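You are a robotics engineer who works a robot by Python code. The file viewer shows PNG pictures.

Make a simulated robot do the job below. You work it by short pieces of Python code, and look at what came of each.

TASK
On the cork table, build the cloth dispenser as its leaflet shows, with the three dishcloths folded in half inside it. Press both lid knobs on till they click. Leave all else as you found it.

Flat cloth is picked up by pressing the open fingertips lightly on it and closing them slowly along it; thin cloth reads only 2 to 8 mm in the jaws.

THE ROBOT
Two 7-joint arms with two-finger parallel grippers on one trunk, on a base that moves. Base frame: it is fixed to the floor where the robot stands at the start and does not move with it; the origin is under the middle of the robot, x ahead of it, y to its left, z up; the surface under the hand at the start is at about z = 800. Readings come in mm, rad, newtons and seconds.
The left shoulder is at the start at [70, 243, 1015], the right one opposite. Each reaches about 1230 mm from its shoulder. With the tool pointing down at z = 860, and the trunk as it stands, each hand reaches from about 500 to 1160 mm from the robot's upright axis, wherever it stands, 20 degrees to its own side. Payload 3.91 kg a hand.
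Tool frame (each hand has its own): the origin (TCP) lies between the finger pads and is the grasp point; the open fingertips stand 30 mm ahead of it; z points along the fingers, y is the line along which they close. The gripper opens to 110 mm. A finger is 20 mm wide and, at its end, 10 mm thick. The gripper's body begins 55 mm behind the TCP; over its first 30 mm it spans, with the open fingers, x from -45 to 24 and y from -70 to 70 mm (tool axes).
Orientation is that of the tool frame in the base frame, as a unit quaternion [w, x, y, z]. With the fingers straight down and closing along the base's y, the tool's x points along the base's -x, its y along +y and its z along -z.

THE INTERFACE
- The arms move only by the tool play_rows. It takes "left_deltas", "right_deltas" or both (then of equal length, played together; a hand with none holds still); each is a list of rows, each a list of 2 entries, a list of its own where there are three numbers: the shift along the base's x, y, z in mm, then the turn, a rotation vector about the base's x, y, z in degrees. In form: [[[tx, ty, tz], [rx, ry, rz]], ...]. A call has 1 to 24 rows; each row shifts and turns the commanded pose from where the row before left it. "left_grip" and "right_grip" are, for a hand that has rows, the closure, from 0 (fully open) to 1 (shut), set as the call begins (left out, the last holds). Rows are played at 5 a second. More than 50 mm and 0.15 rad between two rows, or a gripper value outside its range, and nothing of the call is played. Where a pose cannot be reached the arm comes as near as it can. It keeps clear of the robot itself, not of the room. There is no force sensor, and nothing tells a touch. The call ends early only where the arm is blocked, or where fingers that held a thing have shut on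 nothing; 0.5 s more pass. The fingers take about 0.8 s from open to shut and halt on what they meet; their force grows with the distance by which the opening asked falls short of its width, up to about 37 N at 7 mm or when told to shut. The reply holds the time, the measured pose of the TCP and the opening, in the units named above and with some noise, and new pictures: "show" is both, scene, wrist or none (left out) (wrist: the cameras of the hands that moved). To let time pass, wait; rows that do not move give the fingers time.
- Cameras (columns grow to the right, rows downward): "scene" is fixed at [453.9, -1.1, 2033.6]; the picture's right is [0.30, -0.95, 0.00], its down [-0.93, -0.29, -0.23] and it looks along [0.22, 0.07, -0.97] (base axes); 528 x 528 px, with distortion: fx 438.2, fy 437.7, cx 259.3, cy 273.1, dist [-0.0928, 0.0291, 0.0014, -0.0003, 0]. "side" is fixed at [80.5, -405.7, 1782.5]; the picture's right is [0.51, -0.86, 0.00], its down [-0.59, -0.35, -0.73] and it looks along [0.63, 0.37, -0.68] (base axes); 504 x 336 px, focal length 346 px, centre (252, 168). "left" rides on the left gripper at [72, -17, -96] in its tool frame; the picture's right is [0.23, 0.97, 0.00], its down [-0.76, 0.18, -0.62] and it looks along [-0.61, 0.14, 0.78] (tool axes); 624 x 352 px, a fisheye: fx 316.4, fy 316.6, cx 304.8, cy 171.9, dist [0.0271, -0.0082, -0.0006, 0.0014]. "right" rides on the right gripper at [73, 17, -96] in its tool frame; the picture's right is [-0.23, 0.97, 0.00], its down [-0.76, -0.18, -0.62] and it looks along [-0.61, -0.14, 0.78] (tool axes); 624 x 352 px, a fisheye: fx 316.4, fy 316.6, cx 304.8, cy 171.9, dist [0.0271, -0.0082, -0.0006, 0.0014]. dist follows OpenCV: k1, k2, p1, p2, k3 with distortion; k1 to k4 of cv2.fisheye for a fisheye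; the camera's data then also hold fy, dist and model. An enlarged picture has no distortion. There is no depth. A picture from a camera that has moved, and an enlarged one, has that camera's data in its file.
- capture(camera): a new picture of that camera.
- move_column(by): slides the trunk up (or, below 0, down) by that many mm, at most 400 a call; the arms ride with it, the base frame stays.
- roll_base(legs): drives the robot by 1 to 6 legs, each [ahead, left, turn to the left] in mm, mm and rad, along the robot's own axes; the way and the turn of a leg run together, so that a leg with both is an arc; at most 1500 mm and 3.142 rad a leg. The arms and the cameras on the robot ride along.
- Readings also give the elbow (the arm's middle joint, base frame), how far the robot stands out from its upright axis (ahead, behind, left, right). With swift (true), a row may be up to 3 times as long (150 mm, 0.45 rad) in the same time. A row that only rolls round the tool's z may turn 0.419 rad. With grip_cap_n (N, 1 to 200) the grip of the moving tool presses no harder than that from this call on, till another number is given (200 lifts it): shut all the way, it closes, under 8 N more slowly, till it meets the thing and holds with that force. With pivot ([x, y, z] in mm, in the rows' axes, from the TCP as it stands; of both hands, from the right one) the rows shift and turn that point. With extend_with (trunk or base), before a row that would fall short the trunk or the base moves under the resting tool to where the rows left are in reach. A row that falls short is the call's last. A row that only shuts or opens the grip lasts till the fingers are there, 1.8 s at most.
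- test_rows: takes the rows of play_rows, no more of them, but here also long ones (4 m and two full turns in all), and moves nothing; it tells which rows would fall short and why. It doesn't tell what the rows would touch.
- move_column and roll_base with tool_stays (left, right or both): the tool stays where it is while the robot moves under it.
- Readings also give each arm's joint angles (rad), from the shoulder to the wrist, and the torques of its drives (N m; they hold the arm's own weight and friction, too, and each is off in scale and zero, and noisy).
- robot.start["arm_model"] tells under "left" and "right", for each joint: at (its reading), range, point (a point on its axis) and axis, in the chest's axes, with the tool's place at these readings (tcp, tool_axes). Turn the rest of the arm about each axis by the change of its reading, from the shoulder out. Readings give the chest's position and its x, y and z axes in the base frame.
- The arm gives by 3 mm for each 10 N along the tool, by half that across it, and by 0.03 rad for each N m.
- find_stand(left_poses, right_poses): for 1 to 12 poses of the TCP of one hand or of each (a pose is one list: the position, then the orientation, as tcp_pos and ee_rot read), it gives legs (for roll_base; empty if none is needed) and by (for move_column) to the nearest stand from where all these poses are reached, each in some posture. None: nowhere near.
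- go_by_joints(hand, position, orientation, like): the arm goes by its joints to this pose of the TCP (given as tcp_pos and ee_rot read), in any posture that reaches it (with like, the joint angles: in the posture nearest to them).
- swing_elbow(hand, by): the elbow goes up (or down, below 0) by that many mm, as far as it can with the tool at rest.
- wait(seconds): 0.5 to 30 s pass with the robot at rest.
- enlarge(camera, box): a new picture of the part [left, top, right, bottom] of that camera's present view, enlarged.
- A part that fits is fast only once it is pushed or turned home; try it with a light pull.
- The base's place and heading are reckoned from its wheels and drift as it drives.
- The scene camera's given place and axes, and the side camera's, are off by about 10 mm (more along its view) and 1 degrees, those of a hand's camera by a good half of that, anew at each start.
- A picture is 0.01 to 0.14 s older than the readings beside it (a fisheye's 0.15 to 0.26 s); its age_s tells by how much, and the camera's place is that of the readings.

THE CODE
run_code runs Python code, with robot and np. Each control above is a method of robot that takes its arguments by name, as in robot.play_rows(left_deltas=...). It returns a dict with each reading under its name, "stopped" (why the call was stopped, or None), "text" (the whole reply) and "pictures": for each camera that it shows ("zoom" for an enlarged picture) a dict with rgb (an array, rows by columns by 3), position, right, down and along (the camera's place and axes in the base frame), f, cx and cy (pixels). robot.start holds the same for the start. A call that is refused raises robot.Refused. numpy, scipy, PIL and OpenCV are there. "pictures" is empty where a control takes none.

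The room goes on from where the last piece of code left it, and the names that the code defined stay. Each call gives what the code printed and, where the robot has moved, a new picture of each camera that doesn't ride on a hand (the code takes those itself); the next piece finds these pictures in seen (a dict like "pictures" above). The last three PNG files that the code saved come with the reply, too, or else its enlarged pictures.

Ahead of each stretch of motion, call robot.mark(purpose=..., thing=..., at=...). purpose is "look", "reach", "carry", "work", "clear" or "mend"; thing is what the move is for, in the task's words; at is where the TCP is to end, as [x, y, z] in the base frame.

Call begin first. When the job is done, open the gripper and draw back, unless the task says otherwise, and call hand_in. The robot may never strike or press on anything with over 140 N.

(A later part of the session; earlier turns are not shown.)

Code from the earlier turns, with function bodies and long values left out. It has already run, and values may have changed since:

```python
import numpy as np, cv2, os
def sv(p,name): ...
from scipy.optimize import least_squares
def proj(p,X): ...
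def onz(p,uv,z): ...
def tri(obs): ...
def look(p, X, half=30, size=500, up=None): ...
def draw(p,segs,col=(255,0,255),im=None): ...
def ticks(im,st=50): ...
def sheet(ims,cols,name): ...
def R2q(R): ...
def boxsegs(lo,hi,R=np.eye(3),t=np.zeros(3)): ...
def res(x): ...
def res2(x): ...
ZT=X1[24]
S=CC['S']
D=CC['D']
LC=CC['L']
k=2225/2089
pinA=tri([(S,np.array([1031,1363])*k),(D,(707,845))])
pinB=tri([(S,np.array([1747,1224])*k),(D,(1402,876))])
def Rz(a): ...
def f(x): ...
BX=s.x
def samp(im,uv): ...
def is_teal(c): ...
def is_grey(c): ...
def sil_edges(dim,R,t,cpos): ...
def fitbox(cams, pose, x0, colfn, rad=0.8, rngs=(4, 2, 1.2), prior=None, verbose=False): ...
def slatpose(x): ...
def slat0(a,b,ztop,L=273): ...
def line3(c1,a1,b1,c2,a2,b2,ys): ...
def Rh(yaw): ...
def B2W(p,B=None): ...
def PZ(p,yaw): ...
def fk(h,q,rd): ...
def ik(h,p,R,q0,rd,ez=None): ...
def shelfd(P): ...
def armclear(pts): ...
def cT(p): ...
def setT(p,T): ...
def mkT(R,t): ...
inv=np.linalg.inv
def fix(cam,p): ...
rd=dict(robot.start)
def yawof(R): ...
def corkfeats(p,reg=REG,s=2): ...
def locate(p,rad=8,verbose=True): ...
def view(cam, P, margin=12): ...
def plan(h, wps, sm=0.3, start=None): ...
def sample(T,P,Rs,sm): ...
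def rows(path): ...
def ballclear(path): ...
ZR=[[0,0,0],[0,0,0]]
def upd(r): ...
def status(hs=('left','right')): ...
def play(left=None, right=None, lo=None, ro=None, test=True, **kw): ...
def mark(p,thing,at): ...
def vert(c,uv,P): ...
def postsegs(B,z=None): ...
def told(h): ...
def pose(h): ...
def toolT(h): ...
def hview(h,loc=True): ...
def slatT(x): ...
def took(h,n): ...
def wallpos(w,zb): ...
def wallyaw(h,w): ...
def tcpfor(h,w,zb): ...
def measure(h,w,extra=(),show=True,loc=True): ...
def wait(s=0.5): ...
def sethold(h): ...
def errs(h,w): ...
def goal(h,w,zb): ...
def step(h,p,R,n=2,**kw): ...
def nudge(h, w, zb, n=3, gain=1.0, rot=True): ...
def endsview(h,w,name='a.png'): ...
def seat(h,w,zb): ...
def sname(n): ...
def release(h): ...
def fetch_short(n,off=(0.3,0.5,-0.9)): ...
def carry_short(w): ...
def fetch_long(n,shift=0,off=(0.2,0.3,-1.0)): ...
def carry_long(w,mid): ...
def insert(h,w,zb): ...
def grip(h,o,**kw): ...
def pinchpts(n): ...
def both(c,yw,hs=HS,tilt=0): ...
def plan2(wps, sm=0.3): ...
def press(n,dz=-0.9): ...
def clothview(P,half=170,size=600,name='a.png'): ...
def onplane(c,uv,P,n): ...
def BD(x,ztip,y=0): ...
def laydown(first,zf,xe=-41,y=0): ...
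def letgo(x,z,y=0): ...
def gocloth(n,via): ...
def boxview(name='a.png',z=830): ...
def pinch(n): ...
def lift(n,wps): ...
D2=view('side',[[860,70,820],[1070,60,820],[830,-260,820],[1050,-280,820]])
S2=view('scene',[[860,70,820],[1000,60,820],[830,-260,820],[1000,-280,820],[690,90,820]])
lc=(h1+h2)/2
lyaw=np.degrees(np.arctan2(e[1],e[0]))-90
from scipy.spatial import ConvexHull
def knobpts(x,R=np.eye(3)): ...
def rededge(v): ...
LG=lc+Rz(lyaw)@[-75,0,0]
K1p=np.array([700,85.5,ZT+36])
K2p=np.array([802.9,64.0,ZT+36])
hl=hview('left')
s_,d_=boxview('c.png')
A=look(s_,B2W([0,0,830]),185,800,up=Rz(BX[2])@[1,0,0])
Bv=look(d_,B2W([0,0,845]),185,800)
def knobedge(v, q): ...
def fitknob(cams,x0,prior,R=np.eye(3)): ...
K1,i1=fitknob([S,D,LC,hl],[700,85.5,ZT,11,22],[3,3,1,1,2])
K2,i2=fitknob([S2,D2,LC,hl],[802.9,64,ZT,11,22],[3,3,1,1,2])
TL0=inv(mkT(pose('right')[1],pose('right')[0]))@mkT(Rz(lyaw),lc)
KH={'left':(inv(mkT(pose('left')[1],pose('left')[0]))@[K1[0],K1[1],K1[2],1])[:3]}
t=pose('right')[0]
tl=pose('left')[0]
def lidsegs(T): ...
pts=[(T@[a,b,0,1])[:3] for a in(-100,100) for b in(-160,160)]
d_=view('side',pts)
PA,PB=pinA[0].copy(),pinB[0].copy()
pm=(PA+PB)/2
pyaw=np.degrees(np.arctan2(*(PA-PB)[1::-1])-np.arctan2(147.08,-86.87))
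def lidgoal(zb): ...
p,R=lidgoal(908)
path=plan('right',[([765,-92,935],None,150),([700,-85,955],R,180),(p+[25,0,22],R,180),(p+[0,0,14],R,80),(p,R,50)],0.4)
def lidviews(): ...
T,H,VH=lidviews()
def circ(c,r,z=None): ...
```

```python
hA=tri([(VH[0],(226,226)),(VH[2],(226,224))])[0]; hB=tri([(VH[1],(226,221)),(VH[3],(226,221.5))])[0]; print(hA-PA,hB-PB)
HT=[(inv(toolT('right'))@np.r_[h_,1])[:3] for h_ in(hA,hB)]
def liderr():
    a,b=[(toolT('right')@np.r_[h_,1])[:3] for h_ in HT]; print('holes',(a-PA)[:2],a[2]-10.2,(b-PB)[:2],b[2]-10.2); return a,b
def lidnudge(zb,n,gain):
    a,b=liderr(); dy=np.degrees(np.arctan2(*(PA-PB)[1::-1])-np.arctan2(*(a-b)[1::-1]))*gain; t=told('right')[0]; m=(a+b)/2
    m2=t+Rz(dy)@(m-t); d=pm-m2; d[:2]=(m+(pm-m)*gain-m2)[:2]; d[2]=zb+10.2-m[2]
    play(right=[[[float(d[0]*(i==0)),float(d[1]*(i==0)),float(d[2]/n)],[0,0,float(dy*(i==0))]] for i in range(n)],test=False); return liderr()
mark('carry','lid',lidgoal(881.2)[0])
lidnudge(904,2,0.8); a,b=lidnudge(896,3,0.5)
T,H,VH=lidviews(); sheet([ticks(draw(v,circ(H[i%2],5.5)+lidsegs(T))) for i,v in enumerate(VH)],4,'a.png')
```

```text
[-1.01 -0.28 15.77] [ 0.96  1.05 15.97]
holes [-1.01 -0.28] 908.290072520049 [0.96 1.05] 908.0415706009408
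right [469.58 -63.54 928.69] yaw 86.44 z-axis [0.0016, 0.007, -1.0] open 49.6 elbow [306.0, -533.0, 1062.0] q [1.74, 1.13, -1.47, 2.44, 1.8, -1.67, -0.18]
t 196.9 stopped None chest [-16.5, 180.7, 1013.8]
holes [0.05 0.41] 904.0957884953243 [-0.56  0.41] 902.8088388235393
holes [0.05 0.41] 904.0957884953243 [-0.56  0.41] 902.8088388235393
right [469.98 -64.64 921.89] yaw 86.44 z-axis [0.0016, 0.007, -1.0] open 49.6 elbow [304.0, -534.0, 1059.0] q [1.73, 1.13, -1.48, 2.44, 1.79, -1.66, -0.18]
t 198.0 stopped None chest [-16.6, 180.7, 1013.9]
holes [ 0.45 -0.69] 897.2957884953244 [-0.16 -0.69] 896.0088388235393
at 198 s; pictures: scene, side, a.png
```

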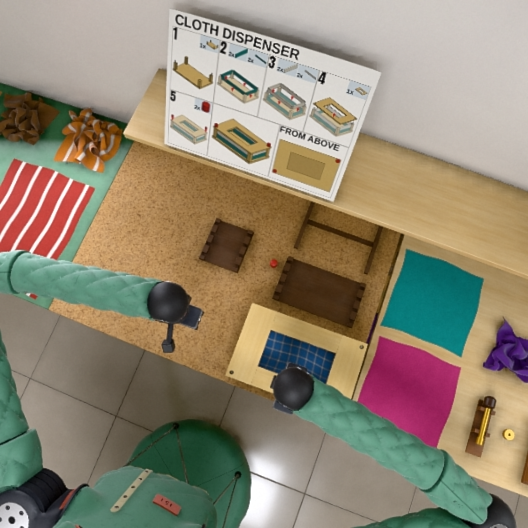

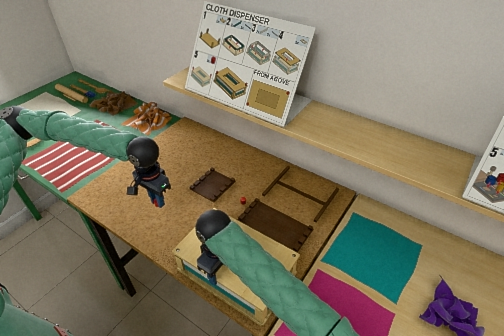

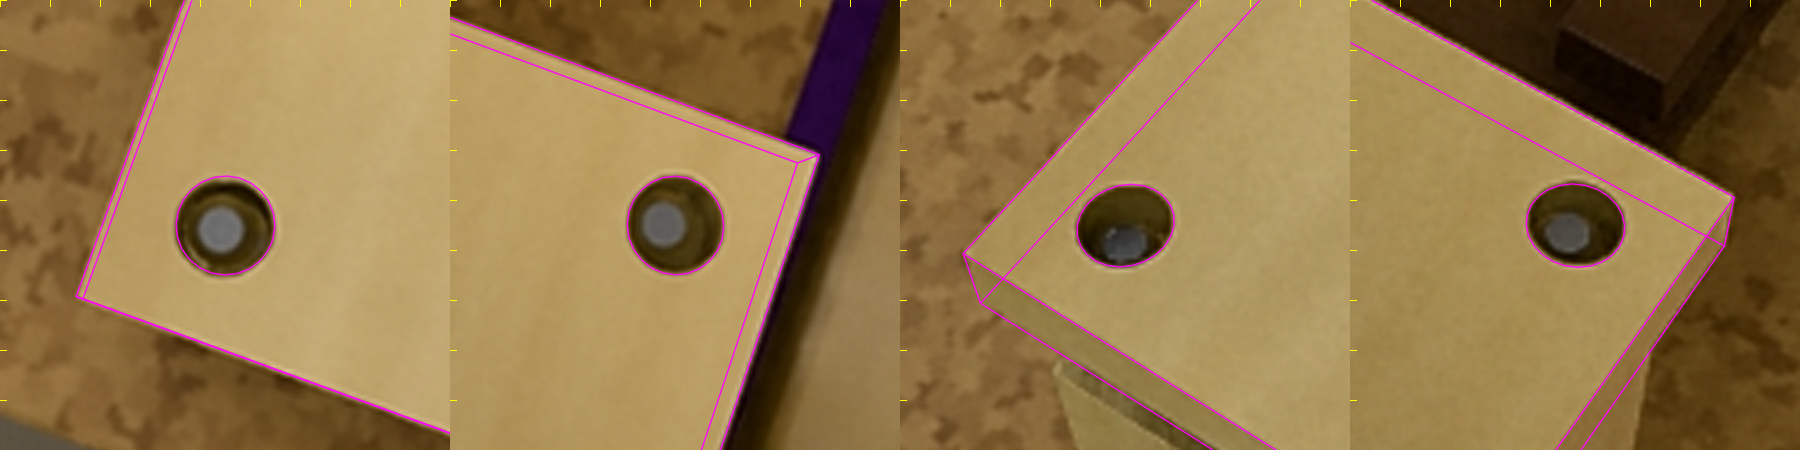

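```python
a,b=lidnudge(880.8,4,0.4); assert abs((a[2]+b[2])/2-10.2-881.2)<1.5
t=pose('right')[0]; mark('clear','lid',t+[0,0,45]); play(right=[ZR],ro=66,test=False)
play(right=plan('right',[(t+[0,0,30],None,110),(t+[25,0,50],None,180)]))
def knobgoal(h,P,zb,yaw):
    R=Rh(yaw); return np.array([P[0],P[1],zb])-R@KH[h],R
p,R=knobgoal('left',PA,906,-3.5); mark('carry','lid knob',p)
pr=plan('right',[([680,-10,955],None,230),(K2p+[-15,-10,80],None,200),(K2p+[0,0,32],86,120)])
pl=plan('left',[([540,200,968],None,40),(p+[0,10,22],R,150),(p,R,60)])
play(left=pl,right=pr,ro=40); wait(); hl=hview('left'); hr=hview('right')
def knobmeas(h,hv,P):
    t,R=pose(h); b=t+R@KH[h]; cams=[view('scene',[b]),view('side',[b]),hv]
    x,ims=fitknob(cams,[b[0],b[1],b[2],10.8,22.1],[2,2,2,.15,.3]); print('pred',b,'off pin',x[:2]-P[:2])
    ims2=[draw(look(c,[P[0],P[1],900],25,400),circ(P,2.5)+circ(P,4,891.4)) for c in cams]
    sheet(ims+ims2,3,'a.png'); KH[h]=R.T@(x[:3]-t); return x
x=knobmeas('left',hl,PA)
```

```text
holes [ 0.45 -0.69] 897.2957884953244 [-0.16 -0.69] 896.0088388235393
right [470.08 -64.14 906.79] yaw 86.27 z-axis [0.0002, 0.0057, -1.0] open 49.6 elbow [305.0, -534.0, 1052.0] q [1.7, 1.13, -1.49, 2.45, 1.76, -1.65, -0.18]
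t 199.1 stopped None chest [-16.7, 180.8, 1013.9]
holes [ 0.94 -0.2 ] 882.000299622415 [-0.53 -0.65] 880.902414456676
right [469.88 -64.54 905.19] yaw 86.27 z-axis [-0.0013, 0.0043, -1.0] open 65.5 elbow [304.0, -535.0, 1051.0] q [1.7, 1.13, -1.49, 2.45, 1.75, -1.65, -0.18]
t 199.7 stopped None chest [-16.8, 180.8, 1013.9]
right [495.18 -64.24 956.99] yaw 86.27 z-axis [-0.0012, 0.0071, -1.0] open 65.5 elbow [316.0, -526.0, 1074.0] q [1.77, 1.1, -1.45, 2.37, 1.84, -1.7, -0.22]
t 200.9 stopped None chest [-16.5, 180.8, 1014.7]
left [466.45  83.7  943.69] yaw -3.44 z-axis [-0.0001, -0.002, -1.0] open 20.8 elbow [548.0, 579.0, 1148.0] q [1.83, 0.36, -1.54, 2.18, 1.83, -1.53, 1.77]
right [801.88  64.96 865.89] yaw 86.44 z-axis [0.0015, 0.0014, -1.0] open 39.7 elbow [506.0, -343.0, 1042.0] q [1.63, 0.62, -1.56, 1.66, 1.61, -1.61, -0.47]
t 204.0 stopped None chest [-14.7, 180.9, 1014.5]
locate 484 of 489 [ 0.4   0.09  0.04 -0.02 -0.03 -0.03] med 0.10
left true-told tcp [-0.12 -1.31 -0.03] [ 0.05  0.   -0.04]
locate 2085 of 2094 [ 1.13  0.45  0.09 -0.08  0.1  -0.  ] med 0.11
right true-told tcp [ 0.51 -2.57 -0.17] [-0.03 -0.01 -0.04]
knob [466.55  84.06 906.41  10.83  22.12] [0, 23, 47] 0.05
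pred [466.95  83.62 906.52] off pin [-0.62  0.42]
at 204 s; pictures: scene, side, a.png
```

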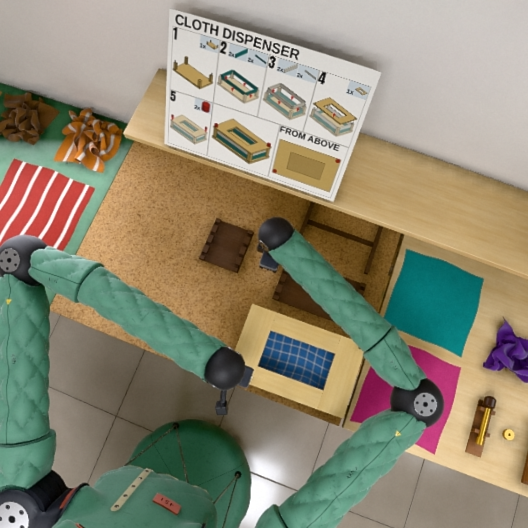

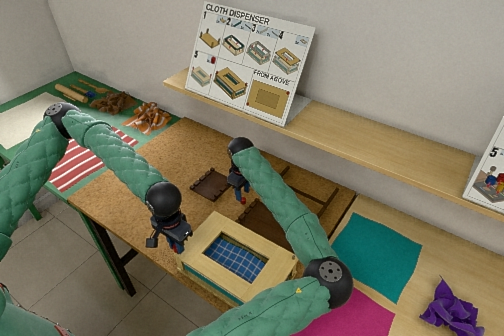

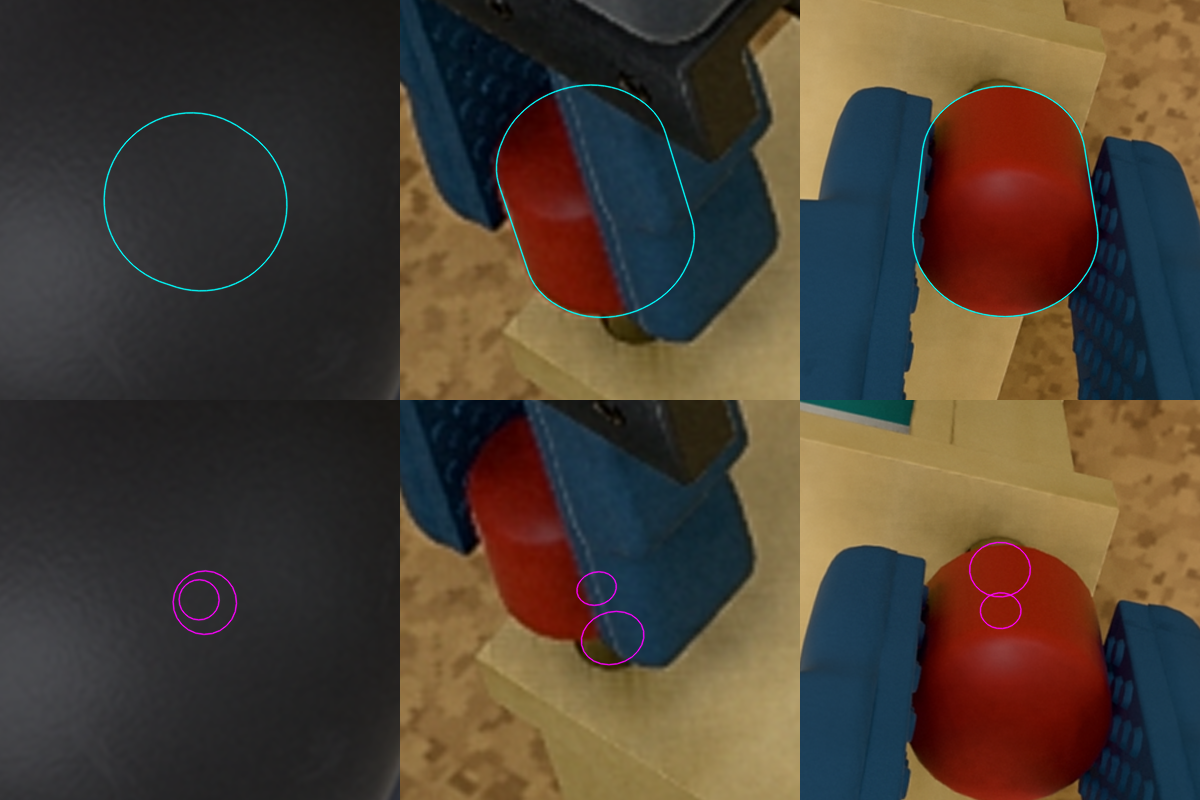

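```python
c1=view('scene',[PB]); c2=view('side',[PB,B2W([-96,-156,880]),B2W([96,156,880])])
T=mkT(Rz(pyaw),[pm[0],pm[1],891.4])
sheet([draw(look(c,PB-[0,0,8],25,400),circ(PB,2.5)+lidsegs(T)) for c in(c1,c2)]+[draw(look(c2,B2W([-96,-156,885]),25,400),lidsegs(T)),draw(look(c2,B2W([96,156,885]),25,400),lidsegs(T))],4,'b.png')
def kpos(h): t,R=pose(h); return t+R@KH[h]
CZ={}
def kstep(h,P,dz,n=2,gain=0.0):
    d=(P-kpos(h))*gain
    play(**{h:[[[float(d[0]*(i==0)),float(d[1]*(i==0)),float(dz/n)],[0,0,0]] for i in range(n)]},test=False); CZ[h]+=dz
    b=kpos(h); print('  knob off',(b-P)[:2],'bottom %.2f cmd %.2f lag %.2f'%(b[2],CZ[h],b[2]-CZ[h]),rd[h+'_joint torques'])
CZ['left']=kpos('left')[2]; print(rd['left_joint torques'])
mark('work','lid knob',knobgoal('left',PA,890,-3.5)[0])
kstep('left',PA,-3.5,2,0.8); kstep('left',PA,-7,3,0.5)
```

```text
[39.61, -1.1, 18.39, -4.63, -0.41, -0.74, -0.58]
left [467.48  83.79 939.47] yaw -3.44 z-axis [-0.0021, -0.0019, -1.0] open 20.8 elbow [548.0, 579.0, 1145.0] q [1.82, 0.36, -1.54, 2.19, 1.82, -1.53, 1.77]
t 205.2 stopped None chest [-14.6, 180.9, 1014.5]
  knob off [-0.1   0.32] bottom 902.31 cmd 902.91 lag -0.60 [39.7, -1.51, 17.53, -1.96, -0.58, -0.65, -0.32]
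left [467.78  83.69 932.97] yaw -3.44 z-axis [-0.0021, -0.0019, -1.0] open 20.8 elbow [549.0, 579.0, 1141.0] q [1.81, 0.36, -1.55, 2.19, 1.81, -1.53, 1.77]
t 206.3 stopped None chest [-14.5, 180.9, 1014.5]
  knob off [0.2  0.22] bottom 895.81 cmd 895.91 lag -0.10 [38.9, -1.99, 16.05, -3.53, -0.45, -0.42, -0.49]
at 206 s; pictures: scene, side, b.png
```

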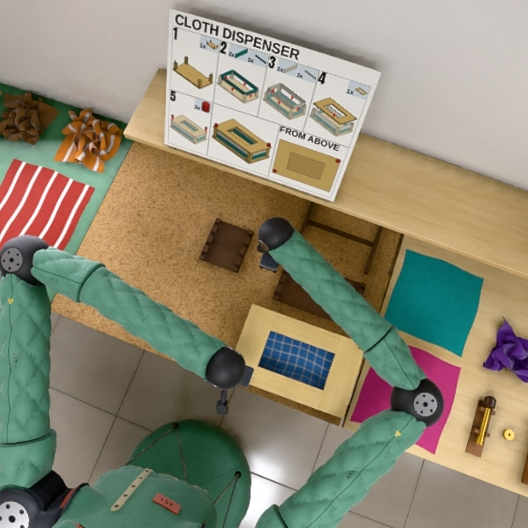

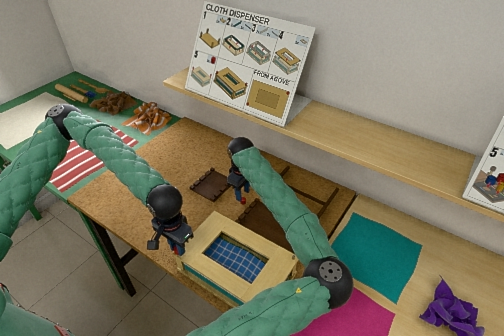

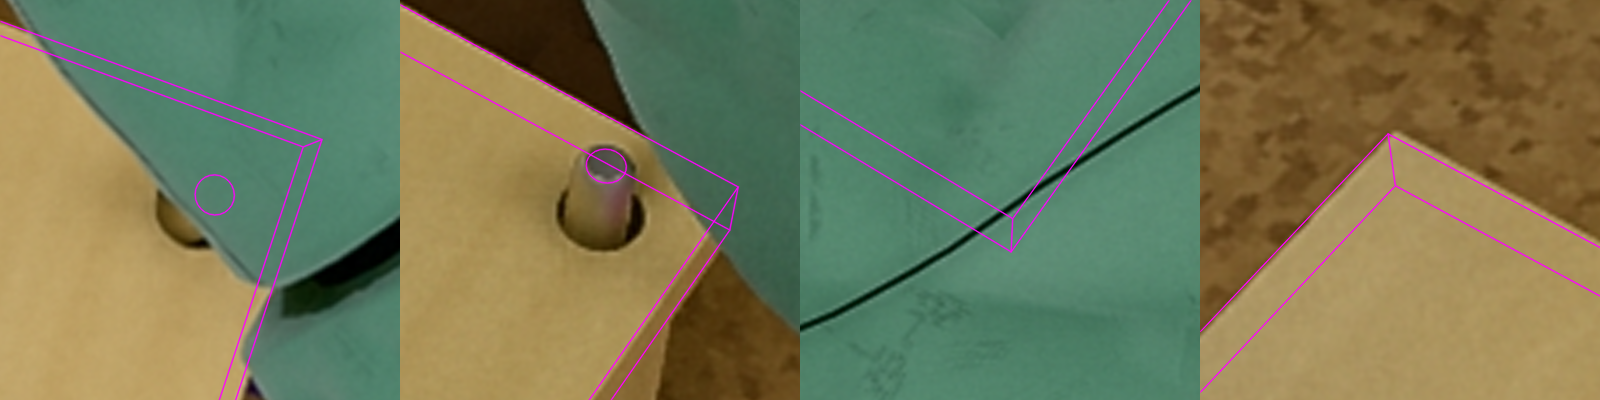

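```python
kstep('left',PA,-8,3); kstep('left',PA,-6,3); wait()
hl=hview('left'); K0=KH['left'].copy(); x=knobmeas('left',hl,PA); print(K0,KH['left'])
```

```text
left [467.28  83.49 928.77] yaw -3.44 z-axis [0.0019, -0.0041, -1.0] open 20.8 elbow [550.0, 578.0, 1139.0] q [1.81, 0.36, -1.55, 2.19, 1.8, -1.52, 1.77]
t 207.2 stopped None chest [-15.1, 181.0, 1014.8]
  knob off [-0.15 -0.06] bottom 891.61 cmd 887.91 lag 3.70 [33.71, -4.01, 12.45, -0.44, -0.07, -1.16, -0.43]
left [467.28  83.49 926.67] yaw -3.44 z-axis [0.0039, -0.0041, -1.0] open 21.0 elbow [551.0, 578.0, 1137.0] q [1.8, 0.36, -1.55, 2.19, 1.79, -1.52, 1.77]
t 208.2 stopped None chest [-15.8, 181.1, 1014.7]
  knob off [-0.08 -0.06] bottom 889.51 cmd 881.91 lag 7.60 [29.28, -3.17, 7.24, -0.37, -0.3, -0.93, -0.49]
locate 450 of 453 [-0.01 -0.01  0.1   0.   -0.03 -0.01] med 0.10
left true-told tcp [-0.19 -1.31  0.03] [ 0.04  0.03 -0.  ]
knob [467.01  83.57 890.6   10.79  22.27] [0, 22, 43] 0.07
pred [467.03  83.59 889.48] off pin [-0.16 -0.07]
[ 0.34  0.22 37.16] [ 0.35  0.21 36.03]
at 209 s; pictures: scene, side, a.png
```

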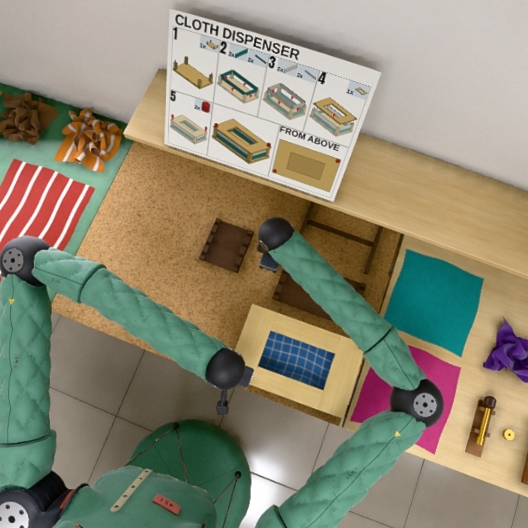

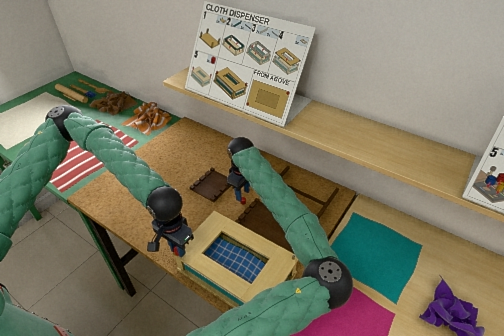

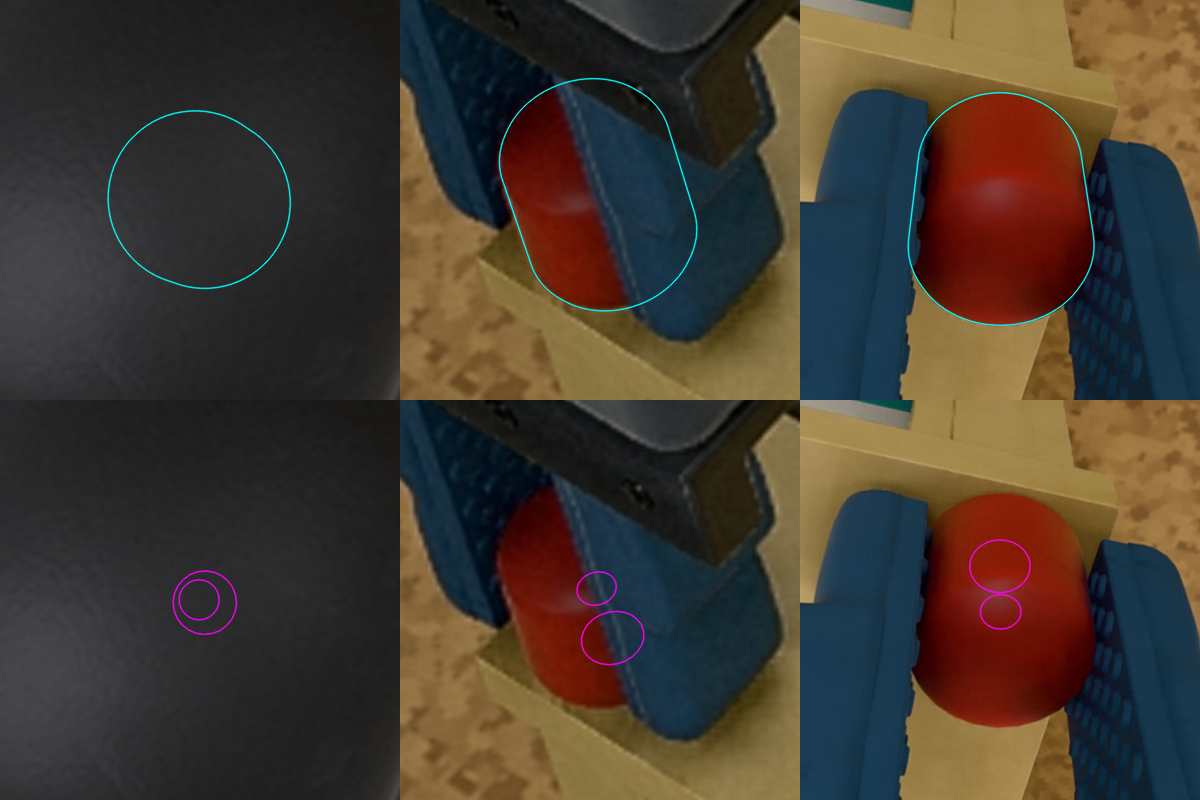

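```python
kstep('left',PA,-4.5,2); wait(); hl=hview('left'); x=knobmeas('left',hl,PA); print(KH['left'])
```

```text
left [467.31  83.49 924.33] yaw -3.44 z-axis [0.0019, -0.0041, -1.0] open 21.0 elbow [551.0, 578.0, 1135.0] q [1.8, 0.36, -1.56, 2.19, 1.79, -1.52, 1.77]
t 209.3 stopped None chest [-15.9, 181.2, 1014.7]
  knob off [-0.13 -0.06] bottom 888.30 cmd 877.41 lag 10.89 [27.66, -1.53, 5.87, 0.22, -0.25, -0.86, -0.55]
locate 427 of 431 [ 0.15  0.07  0.08  0.   -0.03 -0.02] med 0.10
left true-told tcp [-0.21 -1.34  0.07] [ 0.09 -0.07 -0.01]
knob [467.1   83.58 890.5   10.81  22.22] [0, 21, 43] 0.07
pred [467.02  83.54 888.33] off pin [-0.07 -0.06]
[ 0.26  0.25 33.86]
at 210 s; pictures: scene, side, a.png
```

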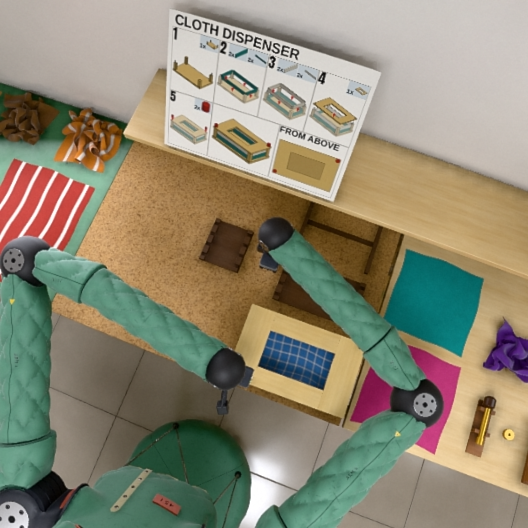

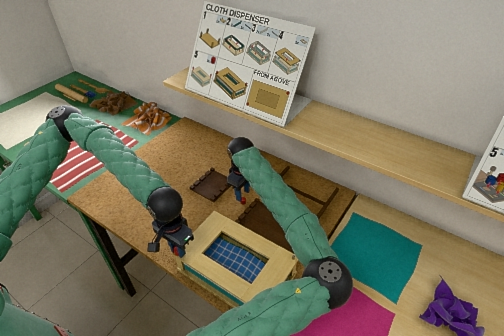

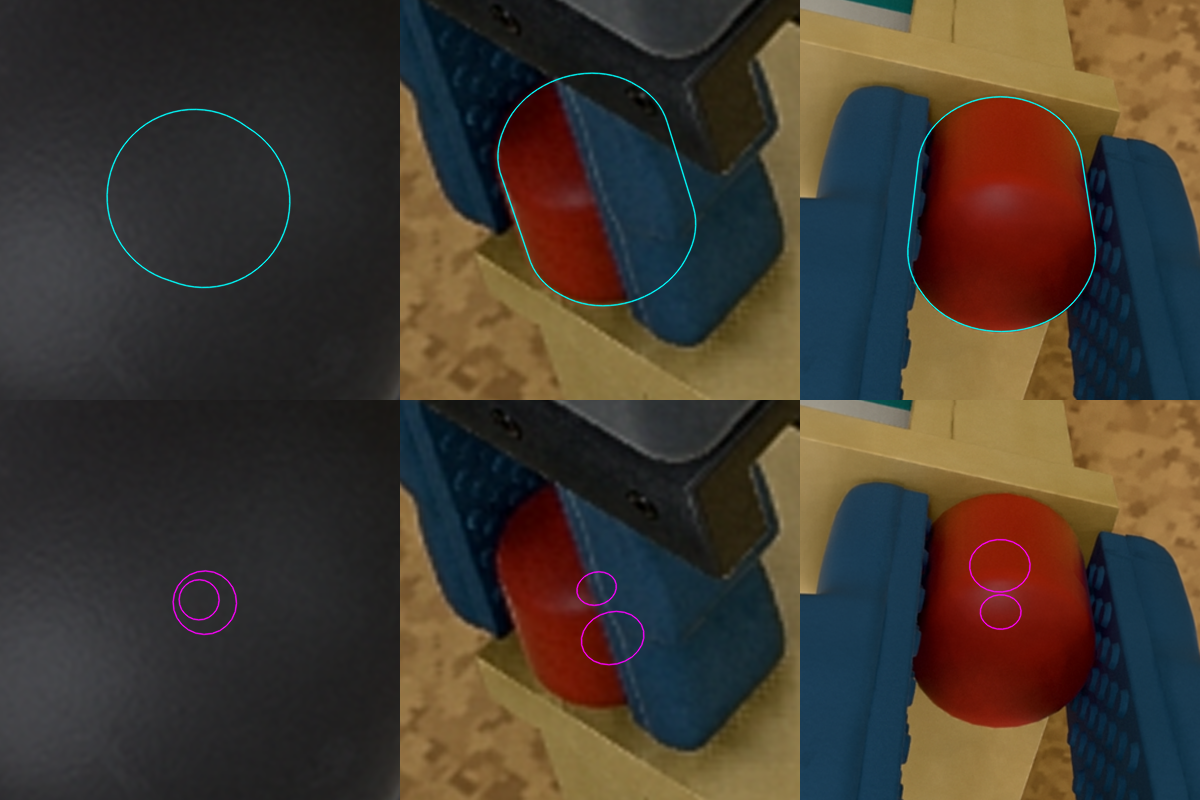

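```python
CZ['left']+=2.17
kstep('left',PA,13.9,4); wait(); hl=hview('left'); x=knobmeas('left',hl,PA); print(KH['left'])
c2=view('side',[B2W([-96,156,880]),B2W([-96,156,810])])
T=mkT(Rz(pyaw),[pm[0],pm[1],891.4])
sheet([draw(look(c2,B2W([-96,156,850]),60,600),lidsegs(T)),look(D,B2W([-96,156,850]),60,600)],2,'b.png')
```

```text
left [467.49  83.06 925.67] yaw -3.44 z-axis [-0.0001, -0.002, -1.0] open 20.8 elbow [551.0, 578.0, 1136.0] q [1.8, 0.36, -1.55, 2.19, 1.8, -1.52, 1.78]
t 211.1 stopped None chest [-14.0, 180.6, 1014.3]
  knob off [ 0.07 -0.39] bottom 891.80 cmd 893.48 lag -1.68 [43.45, 0.78, 21.06, -2.09, 0.02, -1.14, -0.44]
locate 430 of 433 [ 0.13 -0.05  0.04  0.   -0.01 -0.01] med 0.09
left true-told tcp [-0.1  -1.37  0.1 ] [ 0.05 -0.04 -0.02]
knob [467.52  83.41 891.58  10.83  22.25] [0, 21, 43] 0.07
pred [467.45  83.42 891.73] off pin [ 0.35 -0.23]
[ 0.2   0.24 34.02]
at 212 s; pictures: scene, side, a.png, b.png
```

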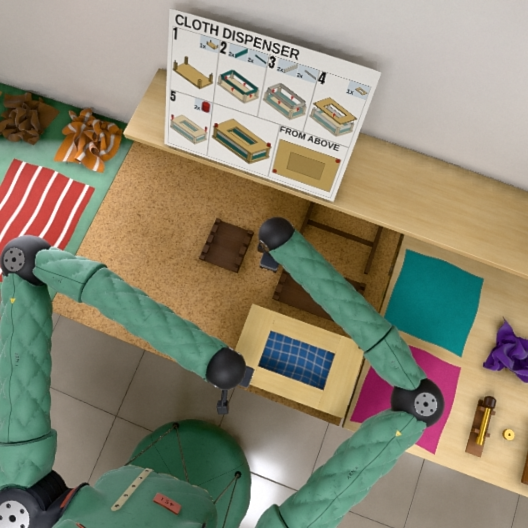

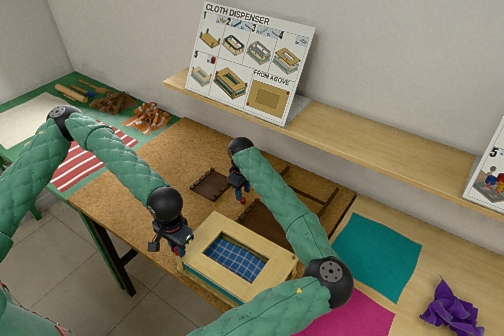

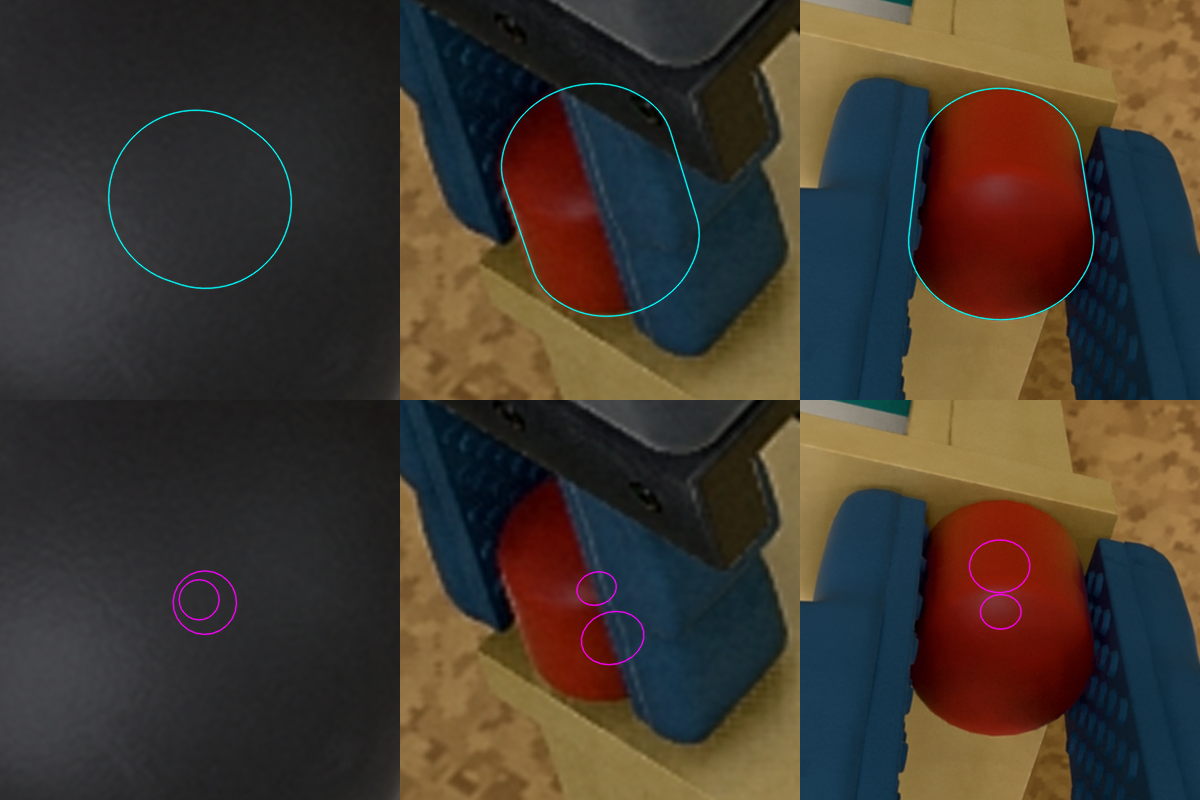

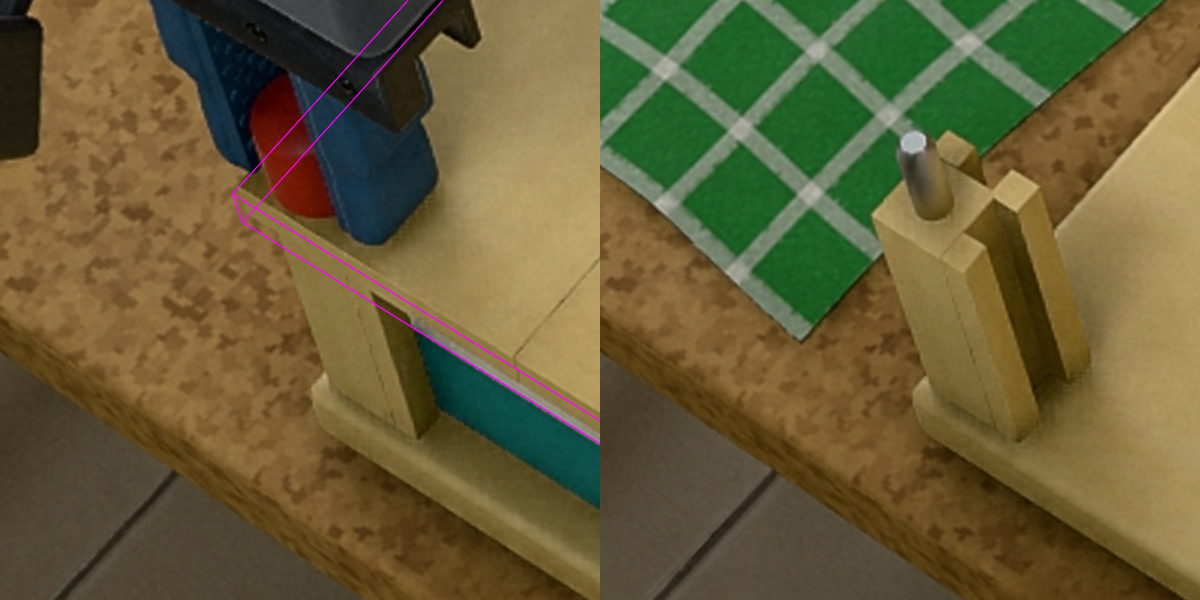

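```python
kstep('left',PA,-3,2)
t=pose('left')[0]; LP_=np.array([540.,270,1010]); mark('clear','lid knob',LP_)
play(left=[ZR],lo=40,test=False)
play(left=plan('left',[(t+[0,0,40],None,130),(LP_,None,220)]),right=plan('right',[(K2p+[0,0,18],86,60),(K2p,None,60)]))
mark('reach','lid knob',K2p)
play(right=[ZR]*5,ro=0,test=False); assert 18<rd['right_gripper_width']<24
t,R=pose('right'); KH['right']=R.T@(K2[:3]-t); print(KH)
p,R=knobgoal('right',PB,906,86.3); mark('carry','lid knob',p)
play(right=plan('right',[(t+[0,0,40],None,130),([765,0,945],None,220),(p+[20,30,26],R,220),(p+[0,0,14],R,110),(p,R,60)])); wait(); hr=hview('right')
x=knobmeas('right',hr,PB)
c1=view('scene',[PA]); c2=view('side',[PA]); KA,ims=fitknob([c1,c2],[PA[0],PA[1],890.5,10.8,22.1],[2,2,2,.15,.3])
T=mkT(Rz(pyaw),[pm[0],pm[1],891.4]); sheet(ims+[draw(look(c2,B2W([-96,156,860]),50,400),lidsegs(T))],3,'b.png')
```

```text
left [467.4   83.53 924.4 ] yaw -3.44 z-axis [0.0019, -0.0041, -1.0] open 20.8 elbow [551.0, 579.0, 1136.0] q [1.8, 0.36, -1.55, 2.2, 1.79, -1.52, 1.78]
t 212.1 stopped None chest [-14.1, 180.6, 1014.6]
  knob off [0.11 0.  ] bottom 890.38 cmd 890.48 lag -0.11 [41.88, -0.85, 18.72, -2.21, 0.11, -1.23, -0.21]
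left [467.1   83.53 925.5 ] yaw -3.44 z-axis [0.0019, -0.0041, -1.0] open 39.9 elbow [551.0, 578.0, 1136.0] q [1.8, 0.36, -1.55, 2.19, 1.79, -1.52, 1.78]
t 212.7 stopped None chest [-14.7, 181.0, 1014.6]
left [ 540.6   269.73 1009.3 ] yaw -3.44 z-axis [0.0019, -0.0041, -1.0] open 39.9 elbow [451.0, 762.0, 1140.0] q [1.86, 0.74, -1.48, 2.2, 1.9, -1.67, 1.42]
right [802.51  63.73 834.33] yaw 85.87 z-axis [0.0011, -0.0099, -0.9999] open 39.7 elbow [506.0, -344.0, 1029.0] q [1.6, 0.62, -1.58, 1.66, 1.58, -1.58, -0.46]
t 215.5 stopped None chest [-14.9, 182.4, 1015.3]
right [802.61  63.63 833.73] yaw 85.87 z-axis [0.0011, -0.0099, -0.9999] open 20.8 elbow [506.0, -344.0, 1029.0] q [1.6, 0.62, -1.58, 1.66, 1.58, -1.58, -0.46]
t 217.1 stopped None chest [-14.8, 182.5, 1015.3]
{'left': array([ 0.2 ,  0.24, 34.02]), 'right': array([-0.72,  0.16, 37.22])}
right [ 623.31 -220.97  943.63] yaw 86.27 z-axis [0.0016, 0.007, -1.0] open 20.8 elbow [258.0, -558.0, 1048.0] q [1.71, 1.23, -1.48, 2.05, 1.71, -1.74, -0.67]
t 221.0 stopped None chest [-16.8, 180.4, 1014.8]
locate 834 of 858 [ 0.31  0.71  0.22 -0.06  0.07  0.01] med 0.12
right true-told tcp [ 0.07 -2.54 -0.09] [-0.03 -0.02  0.04]
knob [ 623.43 -220.05  905.89   10.81   22.2 ] [7, 22, 38] 0.06
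pred [ 622.92 -219.84  906.5 ] off pin [0.35 0.59]
knob [467.16  83.94 890.4   10.73  22.11] [90, 81] 0.10
at 221 s; pictures: scene, side, a.png, b.png
```

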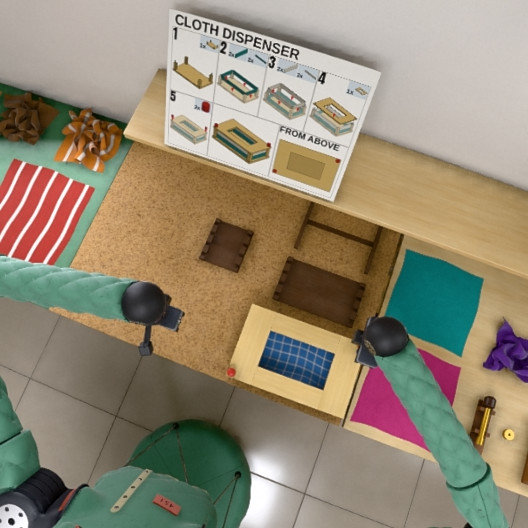

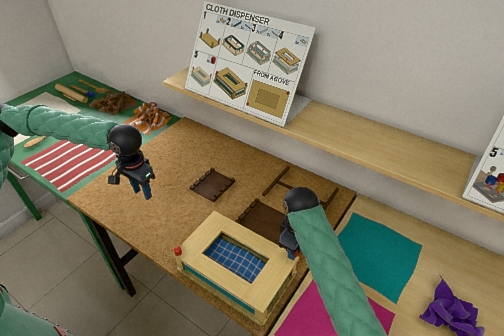

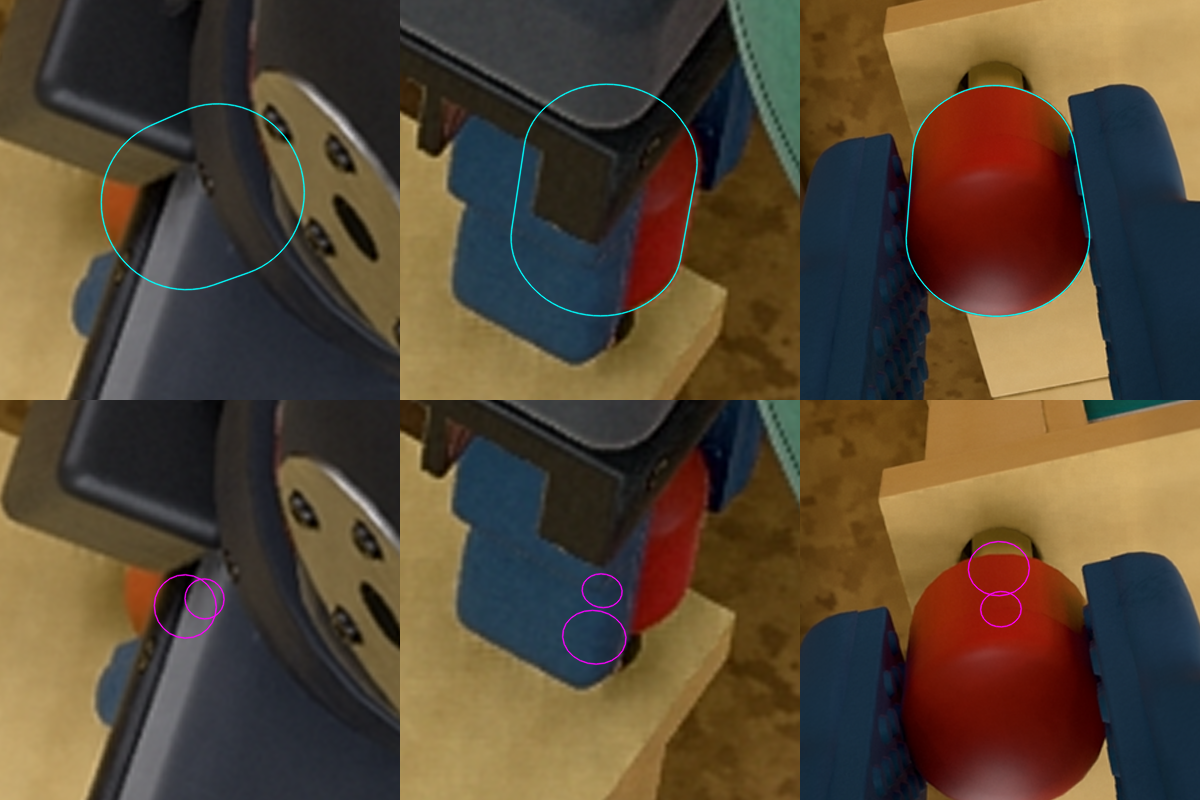

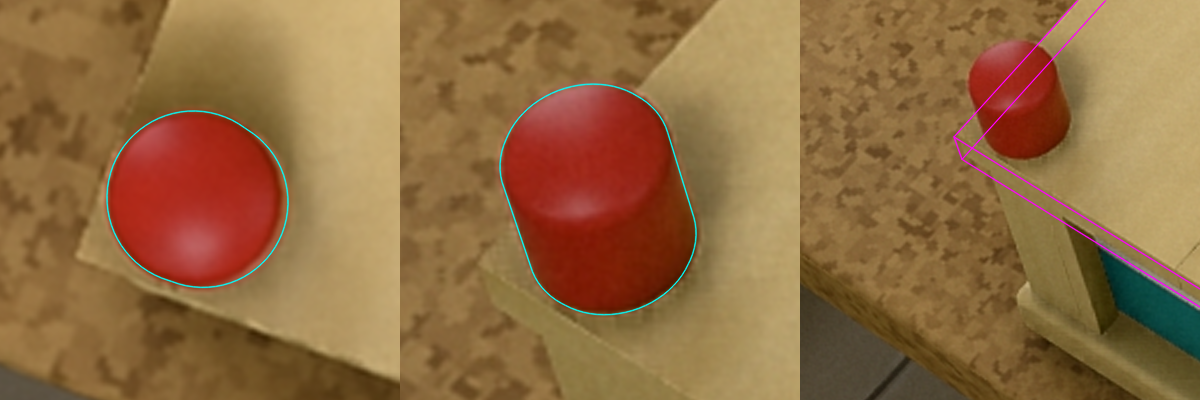

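```python
CZ['right']=kpos('right')[2]; print(rd['right_joint torques'])
mark('work','lid knob',knobgoal('right',PB,890.5,86.3)[0])
kstep('right',PB,-3,2,0.7); kstep('right',PB,-7,3,0.4)
assert abs(kpos('right')[2]-CZ['right'])<1.5
kstep('right',PB,879-CZ['right'],6); wait(); b0=kpos('right')[2]; hr=hview('right'); x=knobmeas('right',hr,PB); CZ['right']+=x[2]-b0; print(KH,CZ)
```

```text
[31.94, -3.97, 21.43, -2.04, 0.03, 0.06, 0.25]
right [ 622.47 -221.34  940.51] yaw 86.27 z-axis [0.0016, 0.007, -1.0] open 20.8 elbow [257.0, -558.0, 1047.0] q [1.7, 1.23, -1.48, 2.06, 1.71, -1.73, -0.67]
t 222.1 stopped None chest [-16.8, 180.4, 1014.8]
  knob off [-0.15  0.09] bottom 902.69 cmd 902.89 lag -0.20 [32.6, -3.05, 21.88, -2.36, -0.01, 0.22, 0.2]
right [ 622.77 -221.44  933.91] yaw 86.27 z-axis [-0.0012, 0.0071, -1.0] open 20.8 elbow [256.0, -558.0, 1049.0] q [1.72, 1.23, -1.52, 2.06, 1.71, -1.72, -0.67]
t 223.0 stopped None chest [-17.1, 180.4, 1013.8]
  knob off [ 0.04 -0.01] bottom 896.09 cmd 895.89 lag 0.20 [33.21, -5.23, 21.68, -3.51, -0.31, 0.52, 0.28]
right [ 622.17 -221.04  926.61] yaw 86.43 z-axis [0.003, 0.0056, -1.0] open 21.0 elbow [255.0, -559.0, 1046.0] q [1.7, 1.23, -1.51, 2.06, 1.7, -1.7, -0.68]
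t 224.5 stopped None chest [-19.0, 181.4, 1014.4]
  knob off [-0.4   0.33] bottom 888.79 cmd 879.00 lag 9.79 [19.27, -4.31, 9.38, -2.92, -0.48, 0.57, 0.21]
locate 799 of 820 [ 0.67  0.63 -0.02 -0.05  0.06  0.02] med 0.11
right true-told tcp [ 0.17 -2.58 -0.06] [-0.04 -0.06  0.09]
knob [ 622.76 -220.43  890.     10.79   22.51] [7, 21, 36] 0.07
pred [ 622.73 -220.29  888.53] off pin [-0.33  0.2 ]
{'left': array([ 0.2 ,  0.24, 34.02]), 'right': array([-0.41, -0.39, 36.35])} {'left': np.float64(890.4834453526029), 'right': np.float64(880.5134960201924)}
at 225 s; pictures: scene, side, a.png
```

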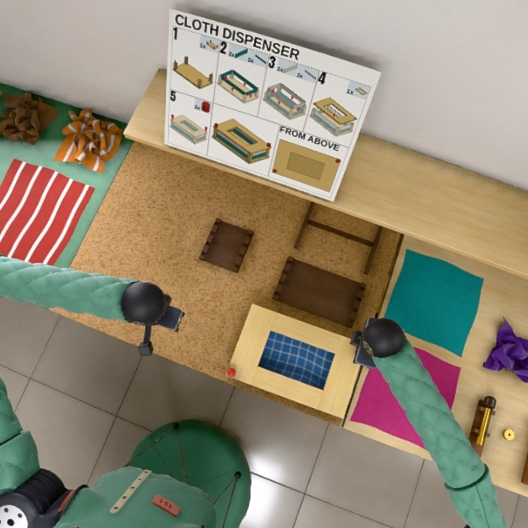

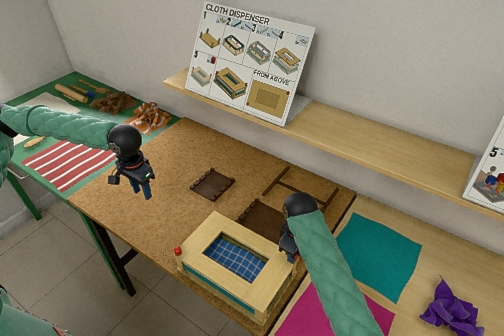

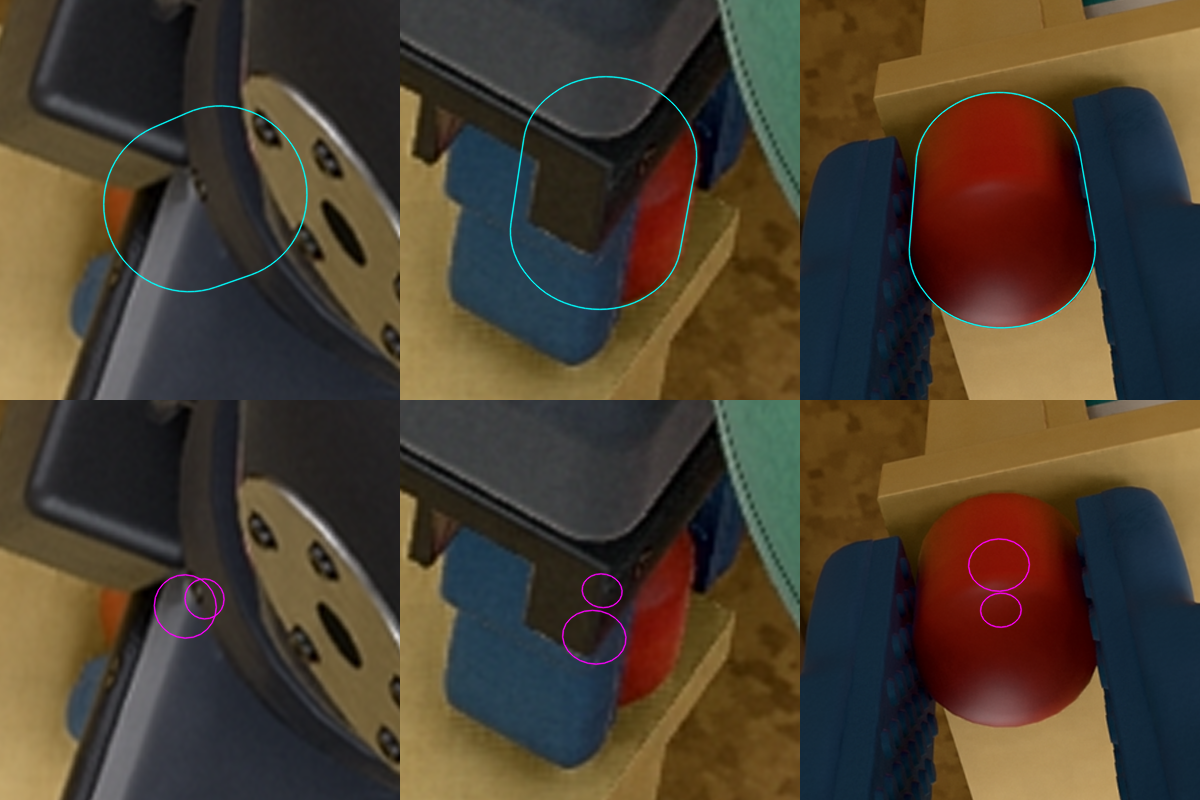

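```python
cb=view('side',[B2W([96,-156,880]),B2W([-96,-156,810])]); hb=hr
kstep('right',PB,893.5-CZ['right'],4); wait(); hr=hview('right'); x=knobmeas('right',hr,PB)
ca=view('side',[B2W([96,-156,880]),B2W([-96,-156,810])])
T=mkT(Rz(pyaw),[pm[0],pm[1],891.4])
sheet([draw(look(c,B2W([96,-156,885]),25,450),lidsegs(T)) for c in(cb,ca)]+[draw(look(c,B2W([96,-156,885]),25,450),lidsegs(T)) for c in(hb,hr)],4,'b.png')
```

```text
right [ 623.27 -220.78  926.34] yaw 86.44 z-axis [0.0016, 0.007, -1.0] open 20.8 elbow [256.0, -559.0, 1046.0] q [1.7, 1.23, -1.51, 2.06, 1.7, -1.71, -0.67]
t 226.1 stopped None chest [-16.3, 180.2, 1013.8]
  knob off [0.67 0.5 ] bottom 890.00 cmd 893.50 lag -3.50 [36.78, -3.53, 26.23, -3.39, -0.41, 0.16, 0.33]
locate 796 of 818 [ 0.77  0.8  -0.34 -0.03  0.05  0.03] med 0.12
right true-told tcp [ 0.33 -2.52 -0.33] [-0.03 -0.03 -0.06]
knob [ 623.49 -220.01  890.42   10.73   22.73] [7, 21, 36] 0.07
pred [ 623.51 -219.98  890.43] off pin [0.4  0.63]
at 227 s; pictures: scene, side, a.png, b.png
```

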